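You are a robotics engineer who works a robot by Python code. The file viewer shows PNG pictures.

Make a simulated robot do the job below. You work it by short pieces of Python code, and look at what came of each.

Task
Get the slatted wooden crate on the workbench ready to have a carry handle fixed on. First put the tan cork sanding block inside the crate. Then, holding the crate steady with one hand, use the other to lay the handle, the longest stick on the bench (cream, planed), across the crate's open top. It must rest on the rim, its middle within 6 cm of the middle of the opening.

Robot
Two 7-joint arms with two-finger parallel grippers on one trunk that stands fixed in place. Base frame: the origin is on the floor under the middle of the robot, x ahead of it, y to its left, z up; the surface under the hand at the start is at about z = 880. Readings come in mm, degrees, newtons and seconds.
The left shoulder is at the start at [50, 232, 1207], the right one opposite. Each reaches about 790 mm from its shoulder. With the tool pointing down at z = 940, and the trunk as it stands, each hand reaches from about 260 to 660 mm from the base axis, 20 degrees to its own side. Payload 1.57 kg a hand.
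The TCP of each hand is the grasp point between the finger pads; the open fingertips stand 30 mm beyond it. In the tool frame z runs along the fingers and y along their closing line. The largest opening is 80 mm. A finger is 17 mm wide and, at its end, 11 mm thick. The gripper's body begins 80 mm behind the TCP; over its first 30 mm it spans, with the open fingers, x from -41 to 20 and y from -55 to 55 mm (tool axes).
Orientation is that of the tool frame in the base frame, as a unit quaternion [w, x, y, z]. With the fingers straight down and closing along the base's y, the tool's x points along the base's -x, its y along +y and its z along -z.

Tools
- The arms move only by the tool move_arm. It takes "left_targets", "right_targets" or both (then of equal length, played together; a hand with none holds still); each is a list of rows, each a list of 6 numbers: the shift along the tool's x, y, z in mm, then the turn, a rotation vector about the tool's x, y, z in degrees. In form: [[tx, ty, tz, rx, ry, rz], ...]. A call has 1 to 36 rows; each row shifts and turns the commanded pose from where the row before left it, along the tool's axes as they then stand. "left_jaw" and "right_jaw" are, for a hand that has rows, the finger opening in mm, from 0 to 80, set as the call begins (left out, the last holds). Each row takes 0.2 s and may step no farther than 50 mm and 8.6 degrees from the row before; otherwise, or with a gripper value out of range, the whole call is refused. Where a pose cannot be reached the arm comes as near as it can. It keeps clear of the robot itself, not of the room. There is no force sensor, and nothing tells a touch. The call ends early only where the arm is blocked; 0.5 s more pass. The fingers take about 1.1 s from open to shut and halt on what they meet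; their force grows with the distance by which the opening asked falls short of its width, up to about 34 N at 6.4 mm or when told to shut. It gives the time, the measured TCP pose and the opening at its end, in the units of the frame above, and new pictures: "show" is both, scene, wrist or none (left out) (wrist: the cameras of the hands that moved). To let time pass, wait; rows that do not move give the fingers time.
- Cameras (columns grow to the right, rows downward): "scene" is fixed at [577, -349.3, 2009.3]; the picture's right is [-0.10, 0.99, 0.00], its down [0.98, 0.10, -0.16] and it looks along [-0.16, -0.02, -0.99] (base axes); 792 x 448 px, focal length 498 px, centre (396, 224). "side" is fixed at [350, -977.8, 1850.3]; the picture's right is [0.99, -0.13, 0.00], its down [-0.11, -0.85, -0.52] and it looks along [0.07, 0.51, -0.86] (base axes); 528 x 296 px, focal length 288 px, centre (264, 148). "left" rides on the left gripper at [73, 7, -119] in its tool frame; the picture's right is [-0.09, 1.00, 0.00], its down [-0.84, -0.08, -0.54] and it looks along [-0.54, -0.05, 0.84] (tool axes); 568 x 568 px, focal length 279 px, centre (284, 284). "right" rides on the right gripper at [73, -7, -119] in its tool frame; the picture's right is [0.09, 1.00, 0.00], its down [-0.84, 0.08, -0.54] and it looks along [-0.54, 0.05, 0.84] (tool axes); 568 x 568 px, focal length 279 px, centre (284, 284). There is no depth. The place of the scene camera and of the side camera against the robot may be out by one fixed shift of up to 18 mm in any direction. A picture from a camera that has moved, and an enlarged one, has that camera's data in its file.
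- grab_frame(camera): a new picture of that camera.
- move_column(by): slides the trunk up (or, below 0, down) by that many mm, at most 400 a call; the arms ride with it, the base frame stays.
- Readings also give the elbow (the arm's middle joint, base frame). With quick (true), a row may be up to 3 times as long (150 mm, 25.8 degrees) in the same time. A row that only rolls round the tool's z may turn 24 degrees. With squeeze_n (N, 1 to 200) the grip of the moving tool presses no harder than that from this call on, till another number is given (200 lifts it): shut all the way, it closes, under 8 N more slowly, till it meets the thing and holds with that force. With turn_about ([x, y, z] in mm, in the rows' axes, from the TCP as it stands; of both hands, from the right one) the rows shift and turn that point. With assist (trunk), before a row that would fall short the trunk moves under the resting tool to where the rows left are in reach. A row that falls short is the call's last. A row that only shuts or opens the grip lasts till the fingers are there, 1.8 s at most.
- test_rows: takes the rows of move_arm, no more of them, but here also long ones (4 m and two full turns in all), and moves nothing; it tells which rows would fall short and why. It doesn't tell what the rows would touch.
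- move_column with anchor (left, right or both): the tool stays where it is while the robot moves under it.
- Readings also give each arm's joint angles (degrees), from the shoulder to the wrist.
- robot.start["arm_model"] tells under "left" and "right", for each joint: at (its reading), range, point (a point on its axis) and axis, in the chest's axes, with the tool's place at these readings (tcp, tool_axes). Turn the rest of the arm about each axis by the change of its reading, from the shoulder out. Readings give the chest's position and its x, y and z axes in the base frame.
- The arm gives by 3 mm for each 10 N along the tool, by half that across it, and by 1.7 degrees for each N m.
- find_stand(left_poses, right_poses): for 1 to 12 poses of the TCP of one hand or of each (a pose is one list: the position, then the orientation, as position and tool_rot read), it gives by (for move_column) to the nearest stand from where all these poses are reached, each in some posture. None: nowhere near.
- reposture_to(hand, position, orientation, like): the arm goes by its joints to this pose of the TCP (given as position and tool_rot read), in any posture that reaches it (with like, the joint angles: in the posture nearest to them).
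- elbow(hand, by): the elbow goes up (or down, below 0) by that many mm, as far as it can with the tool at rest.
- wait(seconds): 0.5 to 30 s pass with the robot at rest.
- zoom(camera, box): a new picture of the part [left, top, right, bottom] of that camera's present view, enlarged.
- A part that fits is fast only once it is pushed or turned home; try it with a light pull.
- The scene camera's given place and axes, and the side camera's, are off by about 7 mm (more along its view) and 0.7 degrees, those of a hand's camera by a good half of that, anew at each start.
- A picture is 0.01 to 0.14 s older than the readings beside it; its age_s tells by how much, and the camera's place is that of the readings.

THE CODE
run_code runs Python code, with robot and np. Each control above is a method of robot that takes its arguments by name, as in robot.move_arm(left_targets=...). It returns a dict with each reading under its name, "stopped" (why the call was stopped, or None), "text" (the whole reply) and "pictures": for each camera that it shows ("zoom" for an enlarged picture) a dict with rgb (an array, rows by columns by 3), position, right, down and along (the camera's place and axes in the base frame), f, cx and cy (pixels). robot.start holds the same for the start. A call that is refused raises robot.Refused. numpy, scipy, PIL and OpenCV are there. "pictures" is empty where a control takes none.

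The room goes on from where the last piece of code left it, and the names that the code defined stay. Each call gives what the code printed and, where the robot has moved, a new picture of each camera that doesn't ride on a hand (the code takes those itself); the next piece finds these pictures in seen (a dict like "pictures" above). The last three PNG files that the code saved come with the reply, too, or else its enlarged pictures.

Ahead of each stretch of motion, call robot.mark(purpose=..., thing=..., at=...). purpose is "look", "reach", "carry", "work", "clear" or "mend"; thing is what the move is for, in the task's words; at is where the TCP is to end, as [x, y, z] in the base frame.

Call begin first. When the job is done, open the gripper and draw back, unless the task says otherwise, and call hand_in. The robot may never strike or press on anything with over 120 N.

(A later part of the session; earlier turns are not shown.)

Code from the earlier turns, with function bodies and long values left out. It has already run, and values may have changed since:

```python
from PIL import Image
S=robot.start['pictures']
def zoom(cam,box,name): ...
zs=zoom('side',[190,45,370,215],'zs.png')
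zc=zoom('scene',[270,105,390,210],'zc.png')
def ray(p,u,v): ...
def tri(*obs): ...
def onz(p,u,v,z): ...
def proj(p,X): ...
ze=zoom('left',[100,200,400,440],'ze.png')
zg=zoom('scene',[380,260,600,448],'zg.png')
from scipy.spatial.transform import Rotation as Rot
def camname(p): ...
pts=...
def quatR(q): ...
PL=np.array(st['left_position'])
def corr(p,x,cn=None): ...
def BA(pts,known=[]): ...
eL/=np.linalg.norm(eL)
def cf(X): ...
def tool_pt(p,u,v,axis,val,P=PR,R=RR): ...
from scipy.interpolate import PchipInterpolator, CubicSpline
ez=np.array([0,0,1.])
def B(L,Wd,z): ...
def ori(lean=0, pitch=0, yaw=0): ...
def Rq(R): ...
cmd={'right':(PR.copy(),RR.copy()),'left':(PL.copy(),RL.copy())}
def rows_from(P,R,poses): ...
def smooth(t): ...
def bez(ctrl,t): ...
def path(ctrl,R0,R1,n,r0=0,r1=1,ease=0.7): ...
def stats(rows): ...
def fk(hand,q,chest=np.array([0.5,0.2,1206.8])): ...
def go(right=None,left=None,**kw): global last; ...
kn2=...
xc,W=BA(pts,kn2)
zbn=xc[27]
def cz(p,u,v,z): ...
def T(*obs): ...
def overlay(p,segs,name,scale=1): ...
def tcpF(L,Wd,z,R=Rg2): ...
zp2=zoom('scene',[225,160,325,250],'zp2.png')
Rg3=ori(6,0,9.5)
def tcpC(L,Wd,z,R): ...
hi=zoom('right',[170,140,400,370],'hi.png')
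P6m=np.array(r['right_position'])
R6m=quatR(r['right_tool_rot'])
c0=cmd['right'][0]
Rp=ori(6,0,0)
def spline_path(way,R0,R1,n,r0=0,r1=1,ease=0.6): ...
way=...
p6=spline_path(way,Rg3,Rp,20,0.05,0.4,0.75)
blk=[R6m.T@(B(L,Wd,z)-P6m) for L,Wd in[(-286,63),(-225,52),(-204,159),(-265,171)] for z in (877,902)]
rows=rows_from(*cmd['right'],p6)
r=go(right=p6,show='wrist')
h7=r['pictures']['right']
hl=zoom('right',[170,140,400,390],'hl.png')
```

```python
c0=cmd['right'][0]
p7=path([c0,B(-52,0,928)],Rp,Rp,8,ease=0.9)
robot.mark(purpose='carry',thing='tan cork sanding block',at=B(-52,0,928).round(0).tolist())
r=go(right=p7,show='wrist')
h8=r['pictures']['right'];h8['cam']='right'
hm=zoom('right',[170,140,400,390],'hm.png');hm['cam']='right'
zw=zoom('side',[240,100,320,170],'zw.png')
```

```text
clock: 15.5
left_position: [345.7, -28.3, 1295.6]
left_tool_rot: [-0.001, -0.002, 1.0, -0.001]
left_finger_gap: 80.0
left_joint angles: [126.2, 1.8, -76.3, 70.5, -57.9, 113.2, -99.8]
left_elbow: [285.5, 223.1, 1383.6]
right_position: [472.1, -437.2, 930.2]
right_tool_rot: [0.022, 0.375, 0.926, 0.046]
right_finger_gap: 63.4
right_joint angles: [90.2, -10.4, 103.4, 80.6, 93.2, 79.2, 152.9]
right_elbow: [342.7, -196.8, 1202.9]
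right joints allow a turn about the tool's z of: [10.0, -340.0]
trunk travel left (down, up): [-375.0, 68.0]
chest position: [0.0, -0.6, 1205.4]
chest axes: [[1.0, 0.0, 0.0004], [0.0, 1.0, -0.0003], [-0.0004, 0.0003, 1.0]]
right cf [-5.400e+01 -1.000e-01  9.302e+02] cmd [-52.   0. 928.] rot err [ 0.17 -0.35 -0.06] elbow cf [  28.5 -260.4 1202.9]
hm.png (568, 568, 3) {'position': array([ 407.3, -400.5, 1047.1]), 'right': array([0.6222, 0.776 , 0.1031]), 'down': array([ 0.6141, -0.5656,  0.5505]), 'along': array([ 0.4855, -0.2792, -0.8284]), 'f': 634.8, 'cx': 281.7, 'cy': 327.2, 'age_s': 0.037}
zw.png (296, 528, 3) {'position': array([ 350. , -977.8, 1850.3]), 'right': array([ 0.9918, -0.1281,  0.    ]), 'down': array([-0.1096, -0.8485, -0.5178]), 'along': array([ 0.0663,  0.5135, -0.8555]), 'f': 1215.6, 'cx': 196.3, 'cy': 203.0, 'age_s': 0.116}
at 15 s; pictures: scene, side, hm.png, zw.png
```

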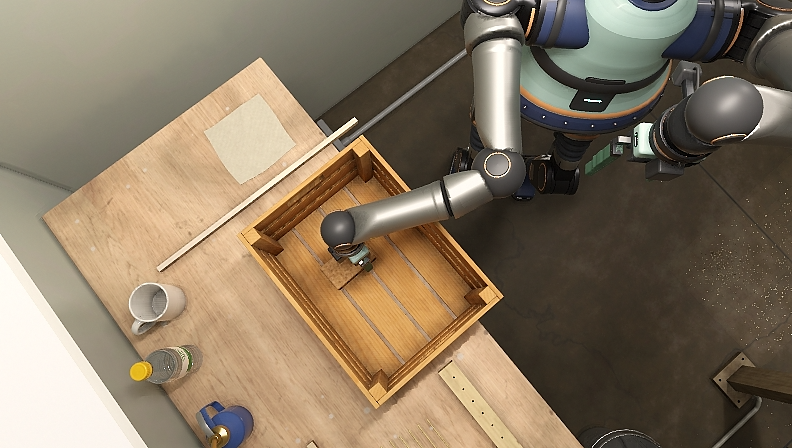

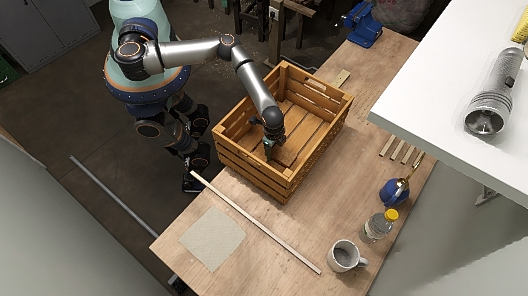

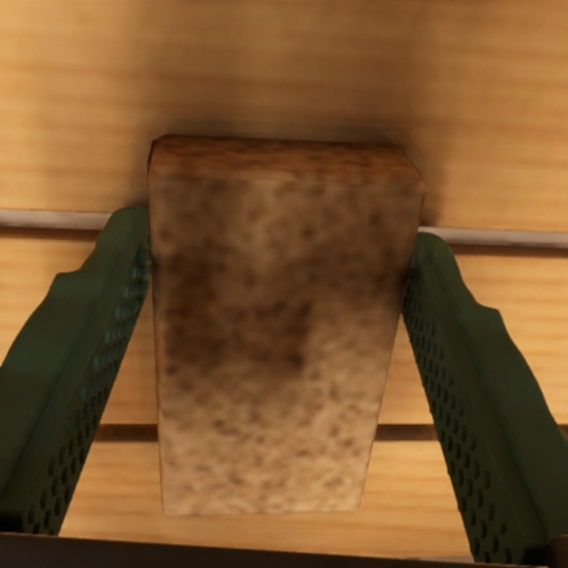

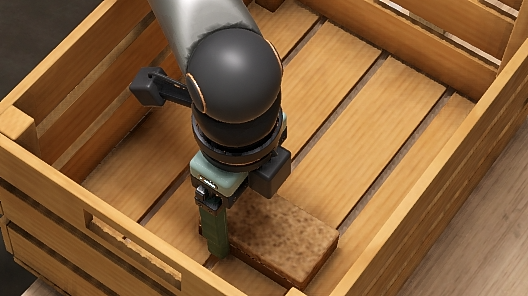

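```python
c0=cmd['right'][0]
Rs=ori(0,0,-1.1)
pA=[cmd['right']]+spline_path([c0,B(-54,0,990),B(-62,3,1080),B(-92,12,1150)],Rp,Rp,9)
SG=B(-304.6,82,909.5);SH=SG+62*ez
pB=spline_path([pA[-1][0],B(-160,35,1172),B(-235,60,1162),B(-288,78,1105),B(-303,82,1030),SH],Rp,Rs,13,0,0.8)
RLg=ori(0,50,0);LG=B(195.5,-74,1072);LH=LG-45*RLg[:,2]+30*ez
print(cf(PL),cf(LH))
pL=path([cmd['left'][0],B(185,-280,1265),LH-60*RLg[:,2]+20*ez,LH],cmd['left'][1],RLg,13,0,0.9)
rR=rows_from(*cmd['right'],pA+pB);rL=rows_from(*cmd['left'],[cmd['left']]*len(pA)+pL)
print(stats(rR),stats(rL))
for (p,R),(q,Q) in zip(pB,pL): print(cf(p),cf(p+R@[0,55,30]),'|',cf(q),cf(q+Q@[100,7,-105]))
print(robot.test_rows(right_targets=rR+rows_from(*pB[-1],[(SG,Rs)]),left_targets=rL+rows_from(*pL[-1],[(LG,RLg)]))['text'])
print(robot.find_stand(left_poses=[list(LG)+Rq(RLg)],right_poses=[list(SG)+Rq(Rs),list(B(0,0,1116))+Rq(ori())])['text'])
```

```text
[ 151.1 -375.8 1295.3] [ 195.5 -108.5 1130.9]
(23, np.float64(37.1), np.float64(0.7)) (23, np.float64(33.3), np.float64(7.0))
[-104.9   16.4 1156.8] [ -47.2   16.5 1132.4] | [ 154.6 -365.7 1292. ] [  91.2 -449.  1392.5]
[-124.2   22.9 1165.1] [ -66.7   23.1 1140.2] | [ 159.7 -349.4 1286.1] [  98.4 -441.8 1380. ]
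[-149.5   31.5 1171.4] [ -92.3   31.7 1145.8] | [ 165.5 -328.3 1277.7] [ 107.7 -430.7 1362.9]
[-179.6   41.5 1171.2] [-122.7   41.9 1145. ] | [ 171.6 -303.5 1266.7] [ 118.6 -416.1 1341.5]
[-212.4   52.4 1167. ] [-155.8   53.  1140.1] | [ 177.3 -276.3 1253.4] [ 130.7 -398.5 1316.3]
[-245.7   63.6 1157.3] [-189.5   64.3 1129.6] | [ 182.3 -247.8 1238. ] [ 143.4 -378.4 1288.3]
[-272.    72.7 1132.7] [-216.1   73.5 1104.4] | [ 186.6 -219.4 1221.2] [ 156.3 -356.4 1258.5]
[-289.3   78.4 1101.2] [-233.8   79.2 1072.2] | [ 189.9 -192.1 1203.5] [ 168.8 -333.6 1228.1]
[-298.2   80.9 1067.6] [-243.    81.8 1038.2] | [ 192.4 -167.1 1185.6] [ 180.4 -311.2 1198.6]
[-302.6   82.  1036.2] [-247.6   83.  1006.3] | [ 194.1 -145.5 1168.2] [ 190.4 -290.6 1171.2]
[-303.9   82.  1008.7] [-248.9   83.1  978.7] | [ 195.  -128.1 1152.5] [ 198.3 -273.1 1147.5]
[-304.5   82.   986.8] [-249.5   83.1  956.8] | [ 195.4 -115.7 1139.5] [ 202.4 -260.4 1130.4]
[-304.6   82.   971.5] [-249.6   83.1  941.5] | [ 195.5 -108.5 1130.9] [ 202.5 -253.2 1121.8]
every row is in reach
by: 0.0
at 15 s; pictures: scene, side
```

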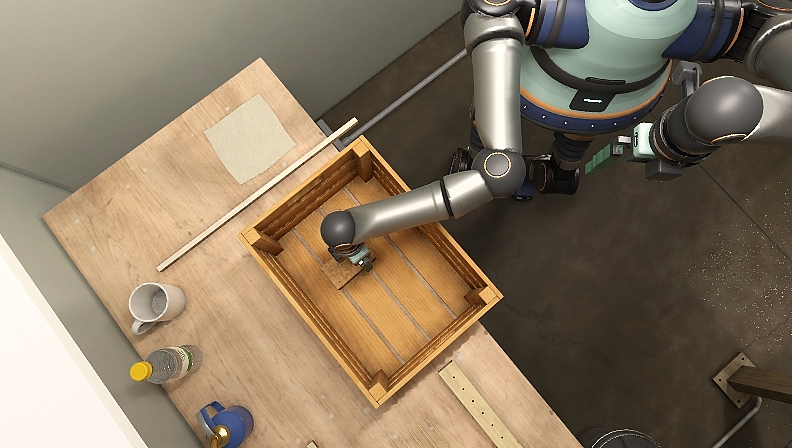

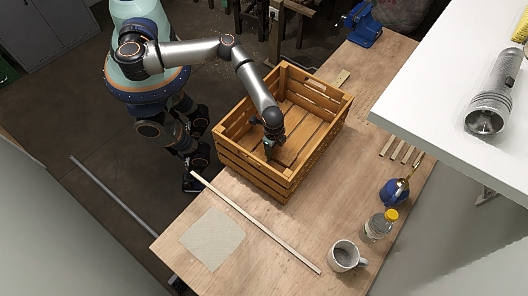

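```python
robot.mark(purpose='clear',thing='tan cork sanding block',at=pA[-1][0].round(0).tolist())
r=go(right=pA,right_jaw=80,show='wrist')
h9=r['pictures']['right'];h9['cam']='right'
Image.fromarray(h9['rgb']).save('h9.png')
zx=zoom('scene',[130,100,400,300],'zx.png')
```

```text
clock: 18.2
left_position: [346.1, -28.6, 1295.3]
left_tool_rot: [-0.001, -0.002, 1.0, -0.001]
left_finger_gap: 80.0
left_joint angles: [126.2, 1.8, -76.3, 70.5, -57.9, 113.2, -99.8]
left_elbow: [286.6, 220.2, 1385.1]
right_position: [455.3, -475.0, 1149.1]
right_tool_rot: [0.022, 0.375, 0.926, 0.046]
right_finger_gap: 79.9
right_joint angles: [110.5, -4.0, 88.4, 72.6, 76.8, 101.1, 154.8]
right_elbow: [326.9, -235.4, 1308.4]
right joints allow a turn about the tool's z of: [10.0, -350.0]
trunk travel left (down, up): [-375.0, 68.0]
chest position: [0.4, -0.8, 1205.2]
chest axes: [[1.0, 0.0, -0.0001], [0.0, 1.0, 0.0], [0.0001, 0.0, 1.0]]
right cf [ -92.8   14.2 1149.1] cmd [ -92.   12. 1150.] rot err [ 0.17 -0.35 -0.06] elbow cf [ -10.3 -244.8 1308.4]
zx.png (448, 792, 3) {'position': array([ 577. , -349.3, 2009.3]), 'right': array([-0.1049,  0.9945,  0.    ]), 'down': array([ 0.9816,  0.1035, -0.1605]), 'along': array([-0.1596, -0.0168, -0.987 ]), 'f': 1114.5, 'cx': 689.4, 'cy': 277.8, 'age_s': 0.075}
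at 18 s; pictures: scene, side, h9.png, zx.png
```

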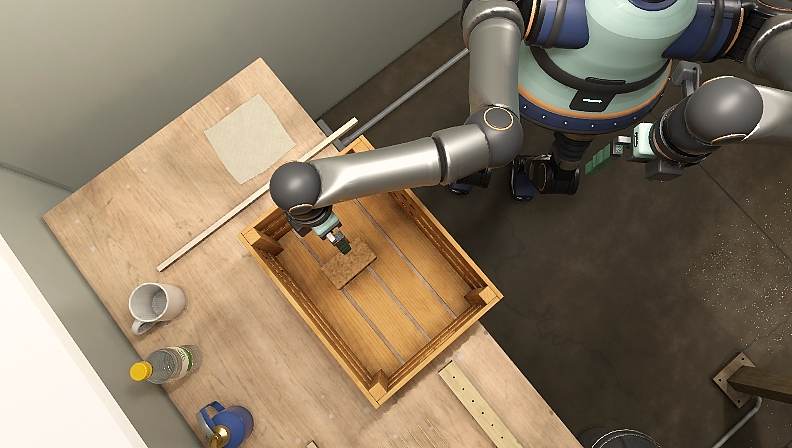

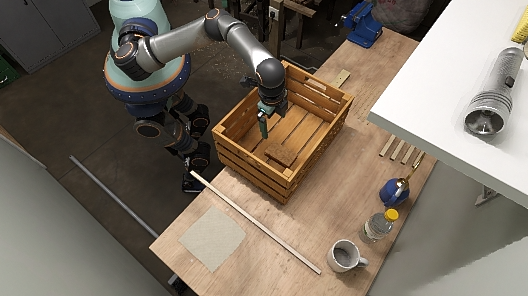

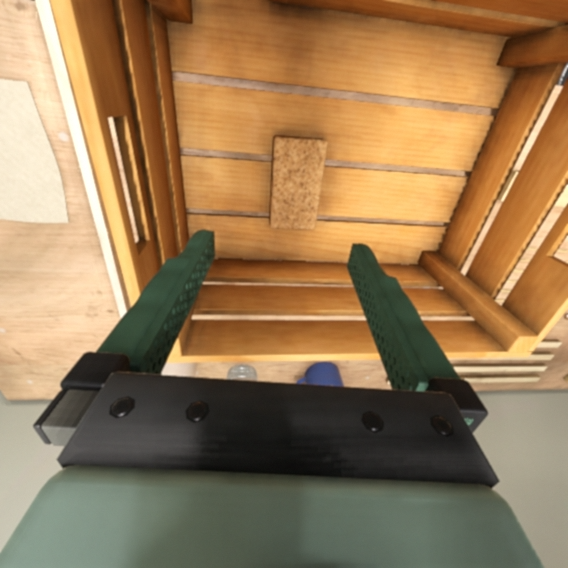

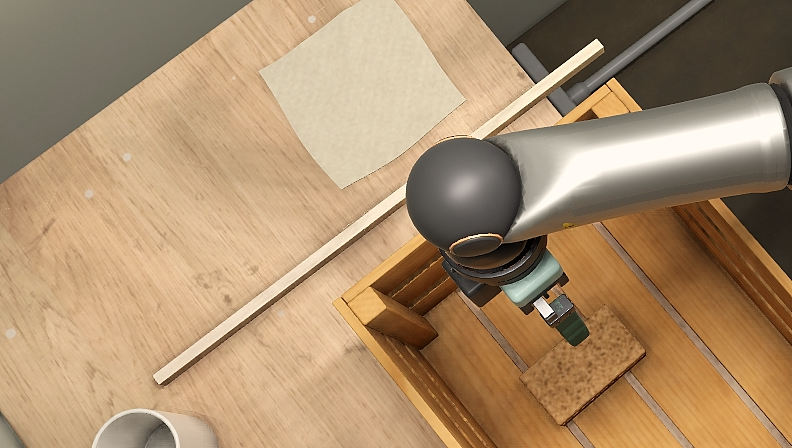

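```python
print('stick ends',cz(zx,601,43,893.5),cz(zx,155,379,893.5))
print('strip near ends',[cz(zs,*uv,888) for uv in [(440,193),(458,199),(477,205),(497,212)]])
print('strip far end',cz(ze,283,488,888))
print('jig',cz(ze,215,290,900),cz(ze,358,376,900))
zy=zoom('right',[400,300,568,400],'zy.png')
zz=zoom('left',[130,370,300,440],'zz.png')
```

```text
stick ends [-298.1 -195.6  893.5] [-310.2  359.6  893.5]
strip near ends [array([185.2, 332.8, 888. ]), array([195. , 370.7, 888. ]), array([205.9, 409.7, 888. ]), array([215.7, 451. , 888. ])]
strip far end [587.2 332.6 888. ]
jig [253.9   9.8 900. ] [496.1  18.8 900. ]
zy.png (568, 568, 3) {'position': array([ 388.3, -437.7, 1266.1]), 'right': array([0.6207, 0.7772, 0.1037]), 'down': array([ 0.6136, -0.5638,  0.5529]), 'along': array([ 0.4882, -0.2796, -0.8267]), 'f': 944.6, 'cx': -392.2, 'cy': 60.9, 'age_s': 0.025}
zz.png (568, 568, 3) {'position': array([ 273. ,  -22.6, 1414.3]), 'right': array([ 0.0879,  0.9961, -0.0012]), 'down': array([ 0.8388, -0.0733,  0.5394]), 'along': array([ 0.5373, -0.0484, -0.842 ]), 'f': 933.5, 'cx': 514.5, 'cy': -120.3, 'age_s': 0.04}
at 18 s; pictures: zy.png, zz.png
```

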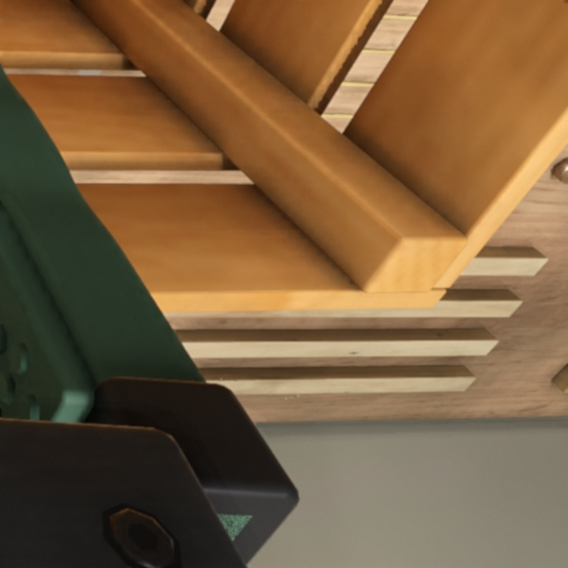

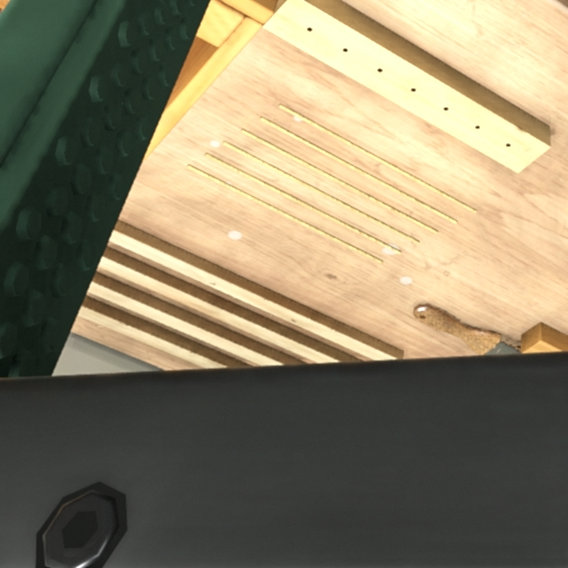

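```python
robot.mark(purpose='reach',thing='handle (right hand) and crate (left hand)',at=SG.round(0).tolist())
r=go(right=pB,left=pL,right_jaw=40,left_jaw=45,show='wrist')
hR=r['pictures']['right'];hR['cam']='right';hL=r['pictures']['left'];hL['cam']='left'
PRm=np.array(r['right_position']);RRm=quatR(r['right_tool_rot']);PLm=np.array(r['left_position']);RLm=quatR(r['left_tool_rot'])
segs=[(B(-297.5,-26,894),B(-301.4,172,894),(0,0,255)),(B(-309.2,-26,894),B(-313.1,172,894),(0,0,255))]
overlay(hR,segs,'hR.png',2)
segs=[(B(L,-150,1082),B(L,150,1082),(255,0,0)) for L in (190.3,200.8)]+[(B(-200,Wd,1082),B(200,Wd,1082),(255,0,0)) for Wd in (-150,-139.5,150,139.5)]
overlay(hL,segs,'hL.png',2)
```

```text
clock: 21.2
left_position: [571.7, -184.8, 1130.3]
left_tool_rot: [0.391, 0.34, 0.84, -0.158]
left_finger_gap: 44.9
left_joint angles: [102.5, -5.1, -96.7, 64.6, -102.6, 44.4, -143.5]
left_elbow: [335.2, 187.1, 1271.3]
right_position: [356.6, -673.5, 971.4]
right_tool_rot: [0.001, 0.385, 0.923, 0.0]
right_finger_gap: 39.8
right_joint angles: [92.9, 30.3, 100.4, 51.9, 80.6, 82.2, 144.0]
right_elbow: [293.0, -398.3, 1216.8]
left joints allow a turn about the tool's z of: [30.0, -340.0]
right joints allow a turn about the tool's z of: [20.0, -320.0]
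trunk travel left (down, up): [-375.0, 68.0]
chest position: [0.7, 0.2, 1208.7]
chest axes: [[1.0, 0.0, 0.0], [0.0, 1.0, 0.0], [0.0, 0.0, 1.0]]
right cf [-304.    81.5  971.4] cmd [-304.6   82.   971.5] rot err [-0.04 -0.11  0.05] elbow cf [-150.8 -155.7 1216.8]
left cf [ 196.5 -104.4 1130.3] cmd [ 195.5 -108.5 1130.9] rot err [-0.07  0.09 -0.03] elbow cf [ 298.8 -533.1 1271.3]
at 21 s; pictures: scene, side, hR.png, hL.png
```

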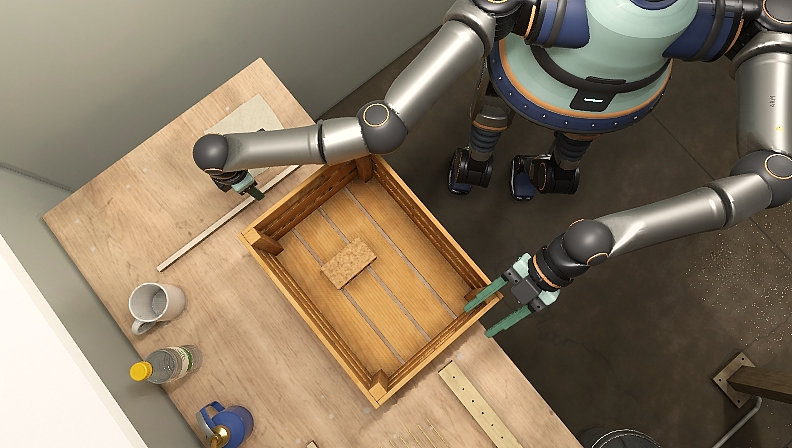

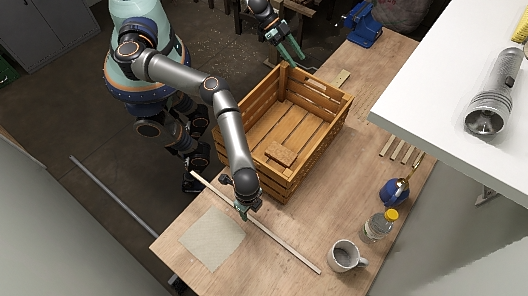

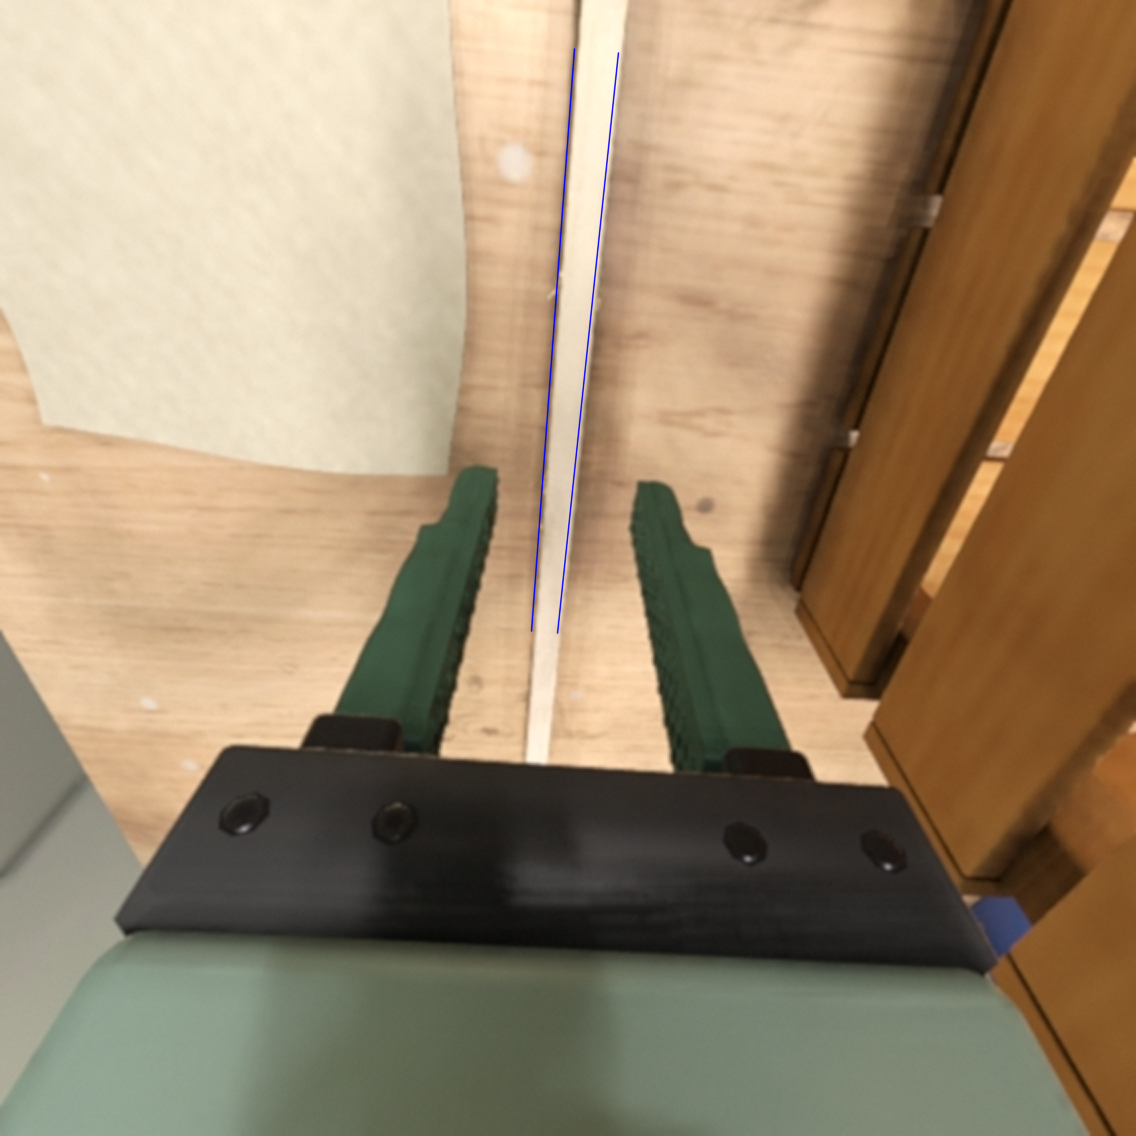

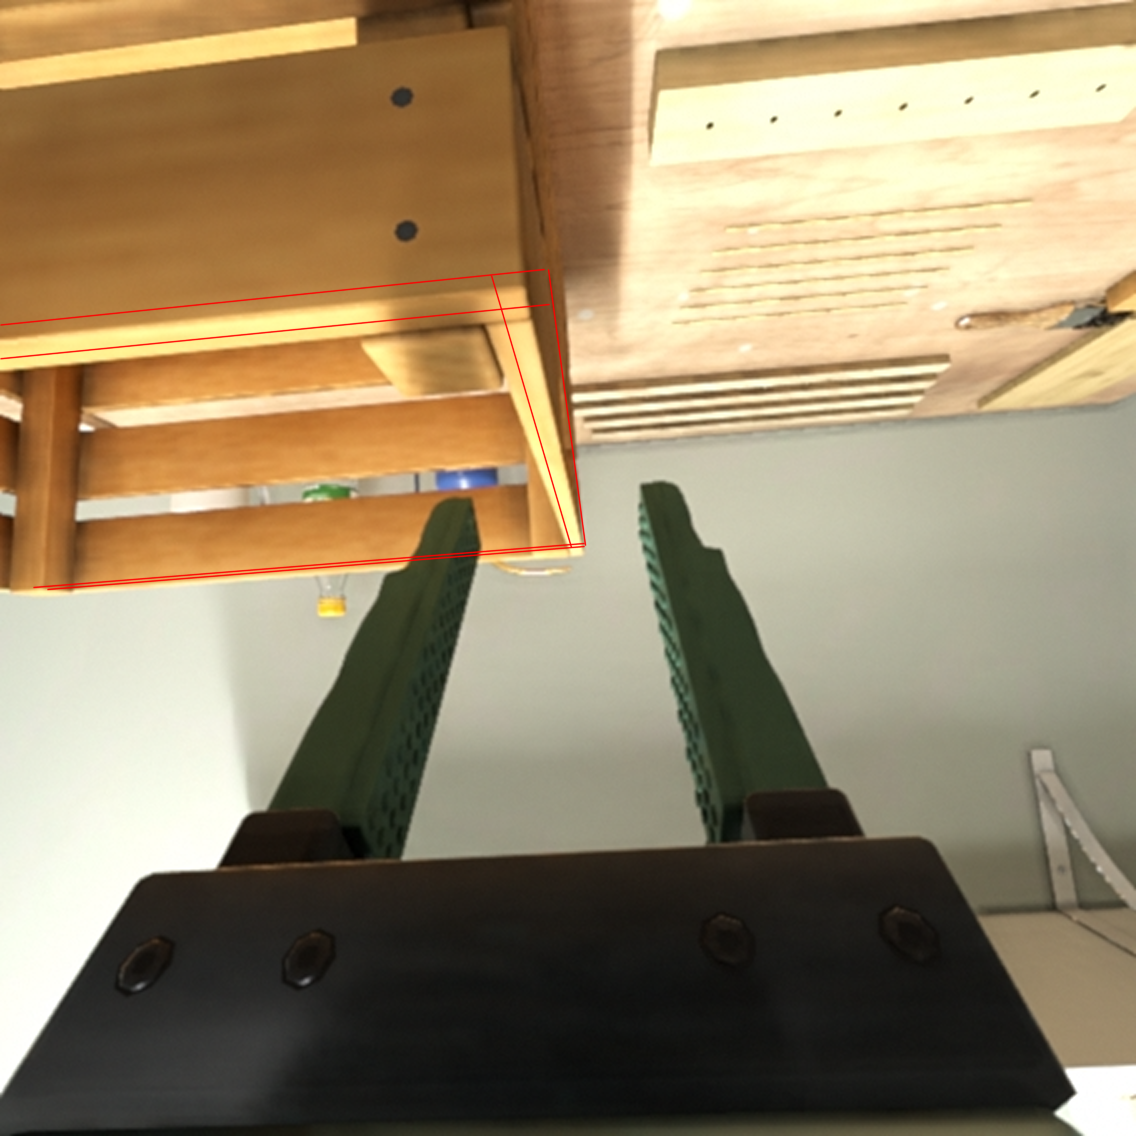

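```python
la=zoom('left',[200,120,360,290],'la.png');la['cam']='left'
Image.fromarray(la['rgb']).resize((1136,1136),Image.BICUBIC).save('la.png')
ra=zoom('right',[220,150,350,290],'ra.png');ra['cam']='right'
sb=zoom('side',[255,20,335,100],'sb.png')
```

```text
la.png (568, 568, 3) {'position': array([ 475.8,  -83.8, 1149.9]), 'right': array([0.7353, 0.674 , 0.0705]), 'down': array([ 0.0348, -0.1415,  0.9893]), 'along': array([ 0.6767, -0.7251, -0.1275]), 'f': 933.5, 'cx': 297.4, 'cy': 548.0, 'age_s': 0.026}
ra.png (568, 568, 3) {'position': array([ 301.2, -626.9, 1090.7]), 'right': array([6.428e-01, 7.660e-01, 6.000e-04]), 'down': array([ 0.6423, -0.5395,  0.5445]), 'along': array([ 0.4174, -0.3496, -0.8388]), 'f': 1133.5, 'cx': 279.9, 'cy': 543.7, 'age_s': 0.045}
sb.png (296, 528, 3) {'position': array([ 350. , -977.8, 1850.3]), 'right': array([ 0.9918, -0.1281,  0.    ]), 'down': array([-0.1096, -0.8485, -0.5178]), 'along': array([ 0.0663,  0.5135, -0.8555]), 'f': 1063.7, 'cx': 149.3, 'cy': 473.6, 'age_s': 0.057}
at 21 s; pictures: la.png, ra.png, sb.png
```

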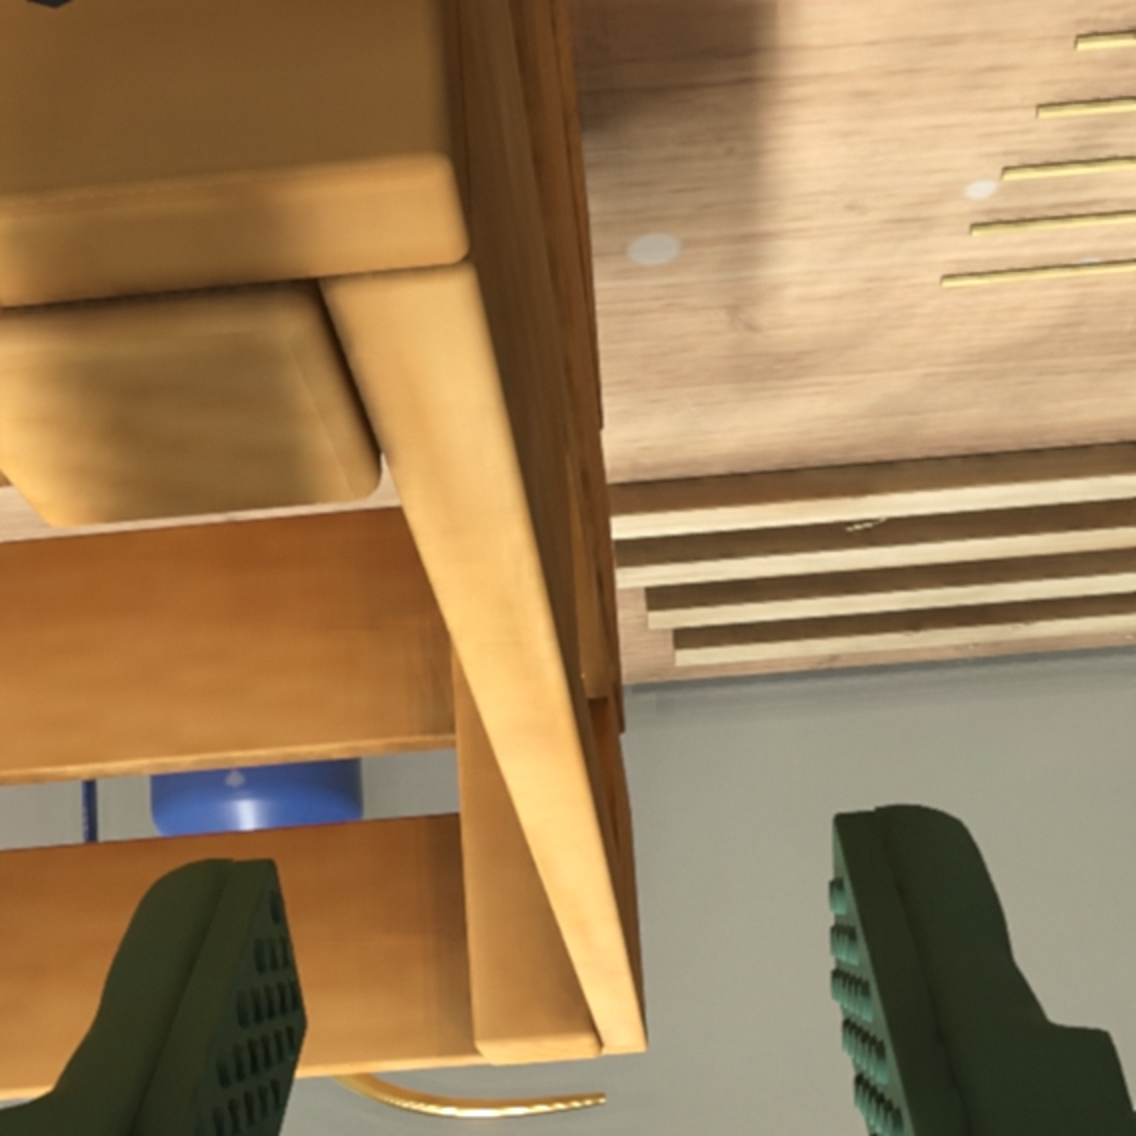

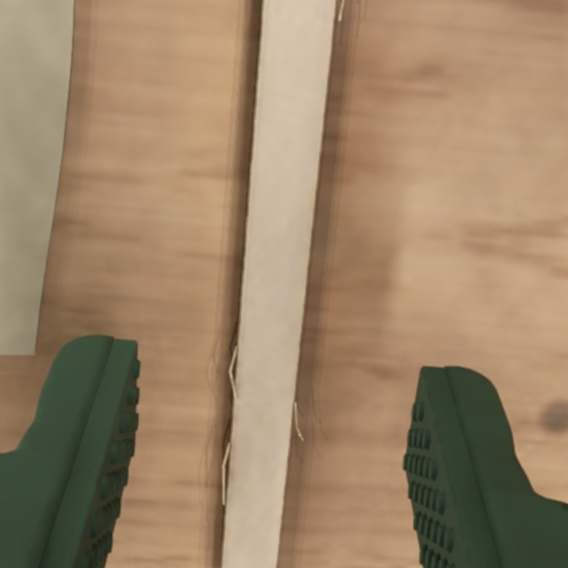

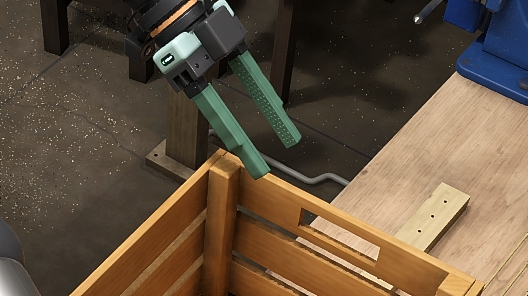

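```python
pts['C4'][0].append((la,450/2,152/2))
pts['h1'][0].append((hL,355,62.5));pts['h3'][0].append((hL,419,56.5));pts['h6'][0].append((hL,517.5,47))
pts['dotF'][0].append((hL,337.5,4))
pts['dotG']=([(la,654/2,248/2),(zg,103,358)],1)
pts['dotH']=([(la,982/2,189/2),(zg,170,421)],1)
pts['dotA'][0].append((hR,257.5,81));pts['k1'][0].append((hR,352.5,252.5))
kn3=kn2+[(la,273/2,860/2,PLm+RLm@[8.5,-22.5,30],1.5),(la,835/2,815/2,PLm+RLm@[8.5,22.5,30],1.5),(la,306/2,1025/2,PLm+RLm@[-8.5,-22.5,30],3)]
xc_old=xc.copy()
xc,W=BA(pts,kn3);zbn=xc[27]
for p,u,v,X,s in kn3[4:]: print((proj(corr(p,xc),X)-[u,v]).round(1))
for n in ['C1','C2','C3','C4','sN','sF']: print(n,cf(W[n]))
zr_=W['C4'][2]
print('wall outer',cz(la,472/2,262/2,zr_),cz(la,560/2,600/2,zr_),cz(la,645/2,1045/2,zr_))
print('wall inner',cz(la,322/2,282/2,zr_),cz(la,440/2,600/2,zr_),cz(la,602/2,1045/2,zr_))
print('post',cz(la,55/2,527/2,zr_))
print('stick',[cz(ra,*uv,893.5) for uv in [(263,2),(335,2),(223,565),(277,565)]])
```

```text
cost 42.951568703813784 bench 878.4299703157974 shift [  3.8   1.1 -12.1]
[[-0.3  -1.11  7.49  0.2   0.36  0.11]
 [ 2.41 -1.01  0.85 -0.02  0.42 -0.27]
 [ 1.53 -1.1  -1.29 -0.27 -0.11 -0.19]
 [ 4.53 -3.46  5.79  0.05 -0.05 -0.12]]
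dotA [ 282.  -631.3  878.3] [[0.2, 0.1], [0.1, 0.3], [0.2, 0.1], [0.3, 0.4], [-0.3, -0.2]]
dotB [ 161.5 -783.1  878.4] [[-0.1, -0.1], [0.0, -0.1], [0.4, -0.0]]
dotC [ 328.3 -947.7  878.5] [[0.1, 0.2], [-0.1, -0.1]]
dotD [ 370.7 -979.1  878.4] [[0.2, 0.1], [-0.2, 0.0]]
dotE [  462.5 -1077.4   878.4] [[0.3, 0.2], [-0.3, -0.0]]
corner [  24.5 -725.4  878.4] [[0.1, -0.2], [-0.1, 0.0], [0.1, -0.2]]
P1 [ 117.3 -715.   878.9] [[-0.8, 0.0], [0.3, -0.2], [0.2, -0.2]]
P2 [ 224.2 -828.1  879.9] [[-0.1, 0.1], [0.1, 0.0], [-0.2, 0.0]]
P3 [ 232.8 -609.5  878.6] [[0.2, 0.3], [0.3, 0.3], [-0.5, 0.5], [-0.1, 0.0]]
P4 [ 338.2 -723.8  871.8] [[-0.1, 0.3], [-0.6, -0.1]]
dotF [ 671.2 -194.5  878.6] [[-0.4, 0.5], [-0.1, 0.2], [-0.1, -0.3]]
knot [ 612.8 -141.   878.4] [[0.0, -0.3], [0.0, 0.4]]
h1 [ 711.2 -205.5  900.7] [[0.1, -0.1], [-1.4, 0.9], [0.2, -0.3]]
h3 [ 755.7 -162.2  900.7] [[0.0, 0.0], [-0.1, 0.1], [0.0, -0.0]]
h6 [821.7 -96.2 901.4] [[-0.0, 0.0], [0.7, -0.7], [-0.1, 0.2]]
C1 [ 263.2 -439.4 1083.3] [[0.0, -0.1], [0.2, 0.1]]
C2 [ 476.5 -645.1 1084.7] [[-0.0, 0.0], [-0.1, -0.0]]
C3 [ 755.6 -359.  1082.9] [[-0.0, 0.0], [-0.0, -0.0]]
C4 [ 540.5 -152.2 1085.3] [[-0.2, -0.2], [-0.0, -0.2], [0.0, -0.0]]
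sN [ 161.8 -478.3  893.8] [[-0.2, 0.1], [-0.2, 0.1], [0.1, 0.0]]
sF [ 550.7 -868.9  896.2] [[0.1, -0.2], [0.3, 0.0]]
b1 [ 259.  -541.3  900.5] [[0.4, 0.0], [-0.1, 0.4], [-0.2, 0.5], [-0.1, -0.1]]
b2 [ 336.8 -617.7  904.7] [[0.0, -0.1], [0.4, -0.3], [-0.3, 0.3], [-0.1, -0.2]]
b3 [ 380.7 -575.2  904.3] [[0.2, -0.2], [0.2, 0.2], [-0.2, -0.0]]
b4 [ 301.8 -498.   902.8] [[-0.3, 0.2], [-0.3, -0.3], [0.2, 0.1]]
k1 [ 420.2 -649.7  878.4] [[0.1, 0.3], [0.4, -0.2], [-0.2, -0.0]]
k2 [ 199.2 -557.2  878.4] [[-0.1, 0.1], [0.5, 0.1], [-0.2, -0.1]]
k3 [ 268.5 -494.9  878.4] [[0.1, -0.1], [-0.4, -0.1]]
dotG [ 800.5 -381.9  878.4] [[0.2, -0.0], [-0.2, -0.2]]
dotH [ 847.7 -316.9  878.5] [[0.2, -0.1], [-0.3, -0.1]]
[ 0.9 -1.2]
[0.9 4.6]
[ 0.5 -1.5]
[-2.3 -0.5]
[ 3.2 -0.5]
[-9.1 -0.2]
[4.1 3.7]
C1 [-201.1 -148.5 1083.3]
C2 [-200.2  147.8 1084.7]
C3 [ 199.6  148.9 1082.9]
C4 [ 198.2 -149.5 1085.3]
sN [-299.6 -194.2  893.8]
sF [-309.1  357.   896.2]
wall outer [ 198.  -139.6 1085.3] [ 199.2  -90.  1085.3] [ 198.3  153.2 1085.3]
wall inner [ 189.3 -139.1 1085.3] [ 189.5  -92.1 1085.3] [ 189.5  148.7 1085.3]
post [ 164.2 -111.6 1085.3]
stick [array([-309. ,   34.6,  893.5]), array([-297.6,   33.7,  893.5]), array([-310.3,  143.3,  893.5]), array([-298.9,  142.4,  893.5])]
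at 21 s; pictures: none, as the robot has not moved
```

```python
SG=B(-304.3,82,911.3);LG=B(193.3,-77.5,1072.5)
pR2=path([cmd['right'][0],SG],Rs,Rs,5,ease=0.85)
pL2=path([cmd['left'][0],LG-25*RLg[:,2]+8*ez,LG],RLg,RLg,5,ease=0.85)
robot.mark(purpose='reach',thing='handle (right hand) and crate (left hand)',at=SG.round(0).tolist())
r=go(right=pR2,left=pL2,show='wrist')
hR2=r['pictures']['right'];hR2['cam']='right';hL2=r['pictures']['left'];hL2['cam']='left'
Image.fromarray(np.hstack([hR2['rgb'],hL2['rgb']])).save('both.png')
sb=zoom('side',[255,30,335,110],'sb.png')
sc_=zoom('side',[215,180,285,240],'sc.png')
```

```text
clock: 22.5
left_position: [589.4, -205.3, 1071.5]
left_tool_rot: [0.391, 0.34, 0.84, -0.158]
left_finger_gap: 44.9
left_joint angles: [95.2, -11.5, -99.8, 54.1, -104.7, 39.0, -146.3]
left_elbow: [331.2, 157.8, 1231.7]
right_position: [356.3, -675.7, 911.5]
right_tool_rot: [0.001, 0.385, 0.923, 0.0]
right_finger_gap: 39.8
right_joint angles: [85.4, 31.8, 106.2, 48.5, 83.8, 77.0, 145.1]
right_elbow: [291.4, -404.2, 1184.2]
left joints allow a turn about the tool's z of: [20.0, -340.0]
right joints allow a turn about the tool's z of: [20.0, -320.0]
trunk travel left (down, up): [-375.0, 68.0]
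chest position: [0.7, 0.0, 1208.7]
chest axes: [[1.0, 0.0, 0.0], [0.0, 1.0, 0.0002], [0.0, -0.0002, 1.0]]
right cf [-305.8   82.9  911.5] cmd [-304.3   82.   911.3] rot err [-0.04 -0.11  0.05] elbow cf [-156.1 -152.8 1184.2]
left cf [ 194.1  -77.4 1071.5] cmd [ 193.3  -77.5 1072.5] rot err [-0.07  0.09 -0.03] elbow cf [ 274.9 -515.6 1231.7]
sb.png (296, 528, 3) {'position': array([ 350. , -977.8, 1850.3]), 'right': array([ 0.9918, -0.1281,  0.    ]), 'down': array([-0.1096, -0.8485, -0.5178]), 'along': array([ 0.0663,  0.5135, -0.8555]), 'f': 1063.7, 'cx': 149.3, 'cy': 436.6, 'age_s': 0.068}
sc.png (296, 528, 3) {'position': array([ 350. , -977.8, 1850.3]), 'right': array([ 0.9918, -0.1281,  0.    ]), 'down': array([-0.1096, -0.8485, -0.5178]), 'along': array([ 0.0663,  0.5135, -0.8555]), 'f': 1418.2, 'cx': 333.1, 'cy': -157.9, 'age_s': 0.068}
at 23 s; pictures: scene, side, both.png, sb.png, sc.png
```

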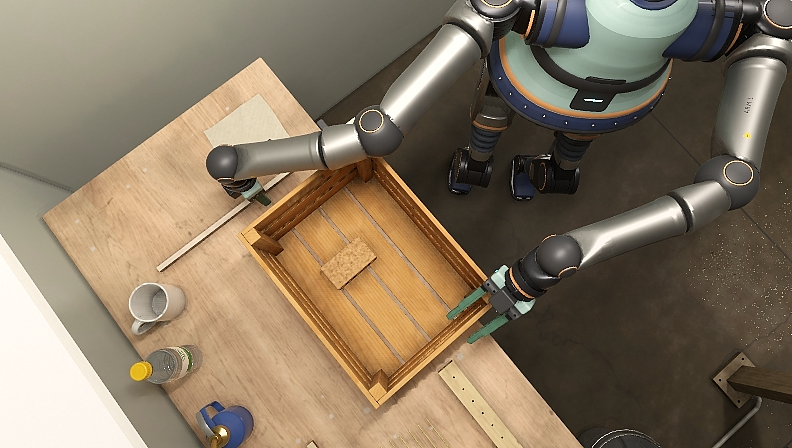

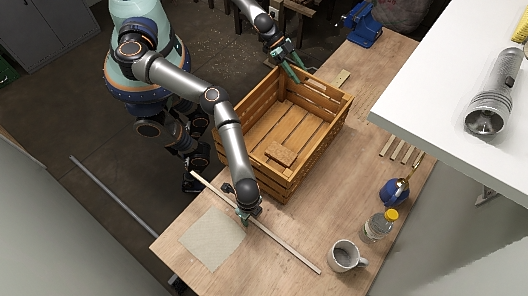

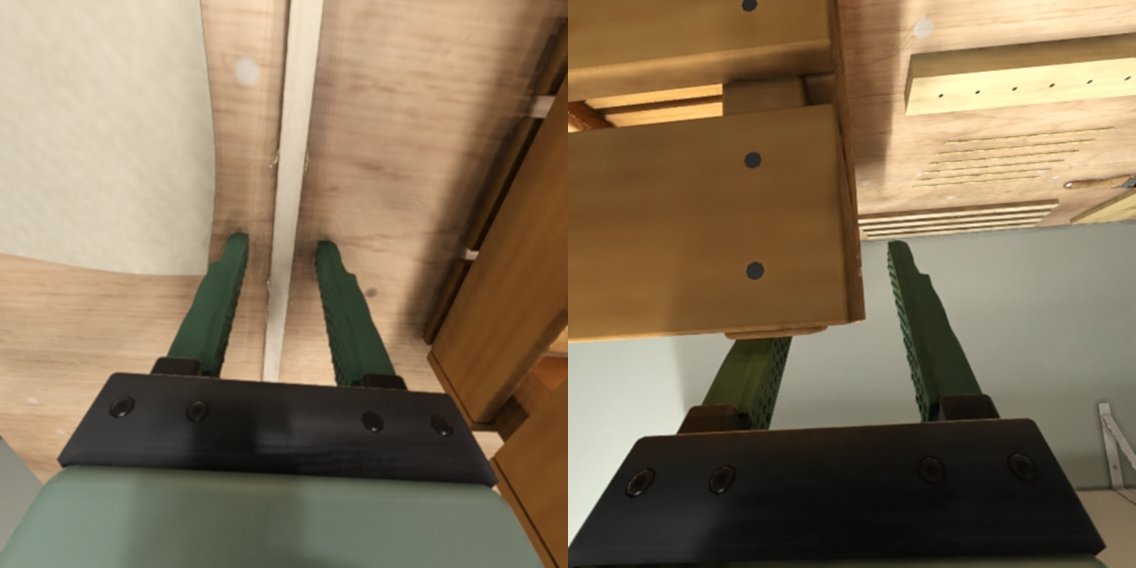

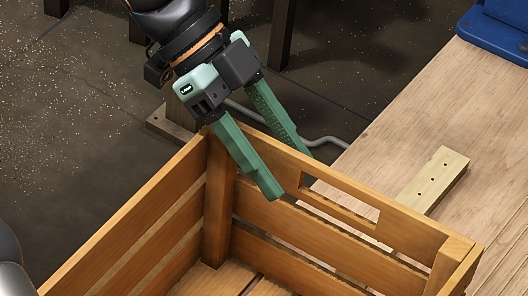

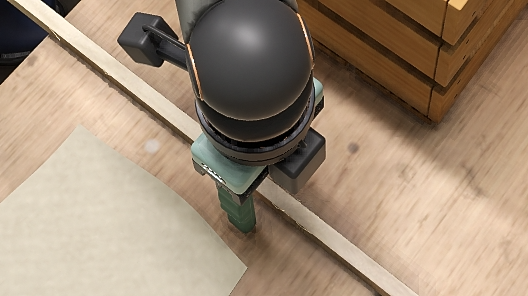

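```python
robot.mark(purpose='reach',thing='handle (right hand) and crate (left hand)',at=SG.round(0).tolist())
r=go(right=[cmd['right']],left=[cmd['left']],right_jaw=0,left_jaw=0,squeeze_n=30,show='wrist')
hR3=r['pictures']['right'];hR3['cam']='right';hL3=r['pictures']['left'];hL3['cam']='left'
PSm=np.array(r['right_position']);RSm=quatR(r['right_tool_rot'])
Image.fromarray(np.hstack([hR3['rgb'],hL3['rgb']])).save('both.png')
sb=zoom('side',[255,30,335,110],'sb.png')
se=zoom('scene',[110,200,330,448],'se.png')
```

```text
clock: 24.0
left_position: [589.6, -205.8, 1072.4]
left_tool_rot: [0.393, 0.337, 0.841, -0.157]
left_finger_gap: 9.1
left_joint angles: [95.3, -11.5, -99.8, 54.0, -104.8, 39.1, -146.1]
left_elbow: [331.2, 157.8, 1231.7]
right_position: [355.9, -674.4, 912.2]
right_tool_rot: [0.002, 0.385, 0.923, 0.0]
right_finger_gap: 10.9
right_joint angles: [85.5, 31.7, 106.2, 48.6, 83.7, 77.0, 145.1]
right_elbow: [288.7, -401.5, 1182.8]
left joints allow a turn about the tool's z of: [20.0, -340.0]
right joints allow a turn about the tool's z of: [20.0, -320.0]
trunk travel left (down, up): [-375.0, 68.0]
chest position: [0.6, 0.4, 1208.7]
chest axes: [[1.0, 0.0, 0.0002], [0.0, 1.0, -0.0002], [-0.0002, 0.0002, 1.0]]
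right cf [-305.1   81.7  912.2] cmd [-304.3   82.   911.3] rot err [-0.09 -0.21  0.05] elbow cf [-156.1 -156.6 1182.8]
left cf [ 193.9  -76.9 1072.4] cmd [ 193.3  -77.5 1072.5] rot err [-0.4  -0.07 -0.27] elbow cf [ 274.9 -515.6 1231.7]
sb.png (296, 528, 3) {'position': array([ 350. , -977.8, 1850.3]), 'right': array([ 0.9918, -0.1281,  0.    ]), 'down': array([-0.1096, -0.8485, -0.5178]), 'along': array([ 0.0663,  0.5135, -0.8555]), 'f': 1063.7, 'cx': 149.3, 'cy': 436.6, 'age_s': 0.112}
se.png (448, 792, 3) {'position': array([ 577. , -349.3, 2009.3]), 'right': array([-0.1049,  0.9945,  0.    ]), 'down': array([ 0.9816,  0.1035, -0.1605]), 'along': array([-0.1596, -0.0168, -0.987 ]), 'f': 898.8, 'cx': 713.9, 'cy': 43.4, 'age_s': 0.116}
at 24 s; pictures: scene, side, both.png, sb.png, se.png
```

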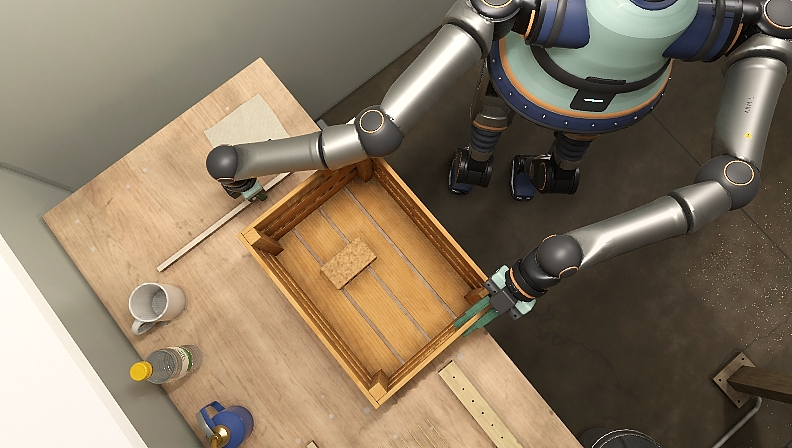

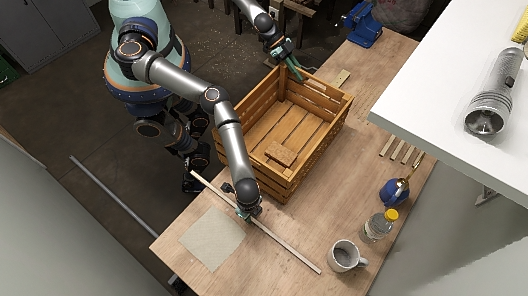

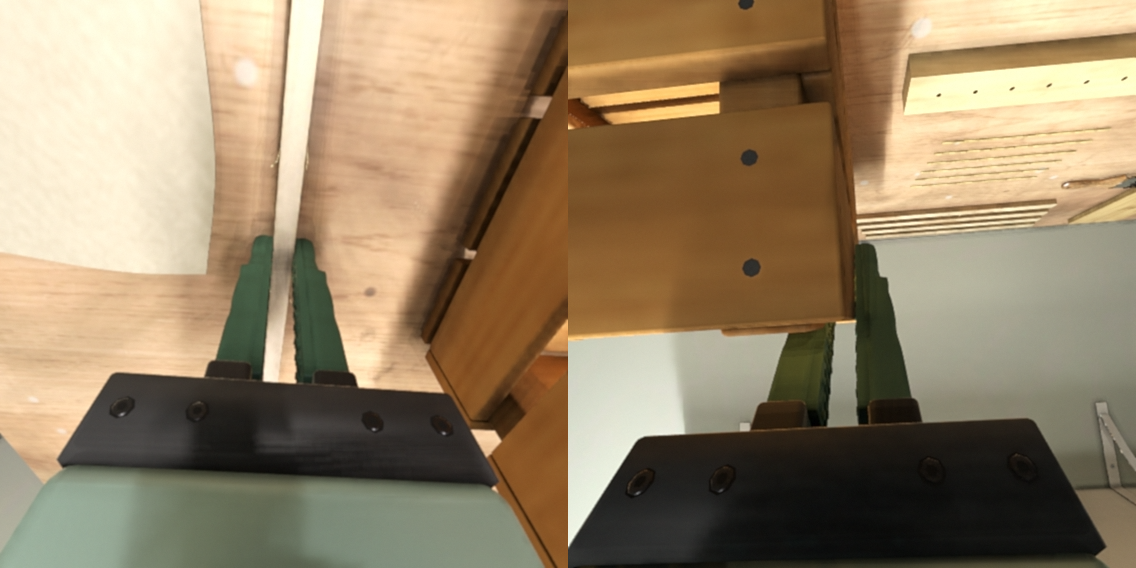

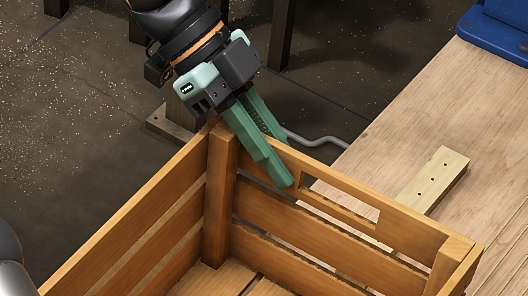

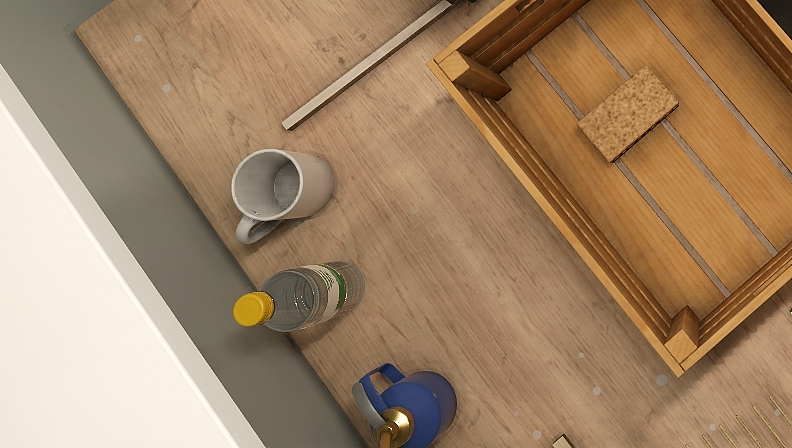

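```python
print('cap',T((S['scene'],139,371),(S['side'],391,214)))
print('mug',T((S['scene'],148,302),(S['side'],343,255)))
print('can top',T((S['scene'],219,437),(S['side'],403,183)))
print('shelf corner',T((S['side'],369,111),(S['scene'],100,375)))
c0=cmd['right'][0]
Rf=ori(0,0,0)
zrim=1084
FZ=zrim+(911.3-877.6)
print('final z',FZ)
SF=B(0,0,FZ);SFh=SF+22*ez
way=[c0,c0+30*ez,B(-302,66,1030),B(-292,42,1115),B(-255,22,1168),B(-160,8,1182),B(-60,1,1176),B(-10,0,1158),SFh]
pS=spline_path(way,Rs,Rf,22,0.2,0.7,0.75)
ends=[RSm.T@(B(-299,-195,878)-PSm),RSm.T@(B(-309.7,358,878)-PSm)]
for p,R in pS: print(cf(p),[cf(p+R@e) for e in ends])
rows=rows_from(*cmd['right'],pS);print(stats(rows))
print(robot.test_rows(right_targets=rows+rows_from(*pS[-1],[(SF,Rf),(SF+90*ez,Rf)]))['text'])
```

```text
cap (array([-116. ,  422.2, 1092.7]), [1.3, 1.3])
mug (array([-244.4,  385.7,  965.1]), [4.0, 4.0])
can top (array([ 58.7, 426.2, 989.1]), [1.2, 1.2])
shelf corner (array([ -86.6,  280.4, 1398.9]), [39.9, 39.9])
final z 1117.6999999999998
[-304.3   82.   920.1] [array([-298.5, -194.8,  886.9]), array([-308.7,  358.2,  884.8])]
[-304.3   82.   933.5] [array([-298.5, -194.8,  900.3]), array([-308.7,  358.2,  898.3])]
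[-304.3   81.7  951.1] [array([-298.4, -195.1,  917.9]), array([-308.7,  357.9,  915.9])]
[-304.1   79.1  972.3] [array([-298.2, -197.7,  939.1]), array([-308.4,  355.3,  937. ])]
[-303.5   74.   996.3] [array([-297.8, -202.8,  963.2]), array([-307.7,  350.2,  961.1])]
[-302.4   67.6 1023. ] [array([-297.1, -209.2,  989.8]), array([-306.2,  343.8,  987.7])]
[-300.9   60.7 1051.9] [array([-296. , -216.1, 1018.7]), array([-304.3,  336.9, 1016.6])]
[-298.5   52.1 1082.2] [array([-294.2, -224.7, 1049. ]), array([-301.4,  328.3, 1047. ])]
[-292.6   42.6 1113.2] [array([-288.8, -234.3, 1080. ]), array([-294.8,  318.8, 1077.9])]
[-279.2   33.5 1142.9] [array([-276. , -243.4, 1109.7]), array([-280.8,  309.7, 1107.7])]
[-257.4   23.  1166.9] [array([-254.8, -253.8, 1133.7]), array([-258.4,  299.3, 1131.7])]
[-225.4   14.6 1175.8] [array([-223.5, -262.3, 1142.6]), array([-225.9,  290.8, 1140.5])]
[-192.    10.9 1180.4] [array([-190.6, -265.9, 1147.2]), array([-192. ,  287.1, 1145.2])]
[-159.2    7.9 1182. ] [array([-158.2, -268.9, 1148.8]), array([-158.7,  284.1, 1146.8])]
[-127.7    5.  1181.3] [array([-127.1, -271.9, 1148.1]), array([-126.9,  281.2, 1146.1])]
[ -98.1    2.9 1179.6] [array([ -97.6, -273.9, 1146.4]), array([ -97.2,  279.2, 1144.4])]
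[ -70.8    1.5 1177.2] [array([ -70.3, -275.4, 1144. ]), array([ -69.9,  277.7, 1141.9])]
[-4.6500e+01  6.0000e-01  1.1737e+03] [array([ -46. , -276.3, 1140.5]), array([ -45.6,  276.8, 1138.5])]
[-2.6200e+01  2.0000e-01  1.1673e+03] [array([ -25.6, -276.7, 1134.1]), array([ -25.3,  276.4, 1132.1])]
[ -10.9    0.  1158.7] [array([ -10.3, -276.9, 1125.5]), array([  -9.9,  276.2, 1123.5])]
[  -3.2   -0.  1147.8] [array([  -2.7, -276.9, 1114.7]), array([  -2.3,  276.2, 1112.6])]
[   0.     0.  1139.7] [array([ 5.0000e-01, -2.7690e+02,  1.1065e+03]), array([9.0000e-01, 2.7620e+02, 1.1045e+03])]
(22, np.float64(34.2), np.float64(0.1))
every row is in reach
at 24 s; pictures: scene, side
```

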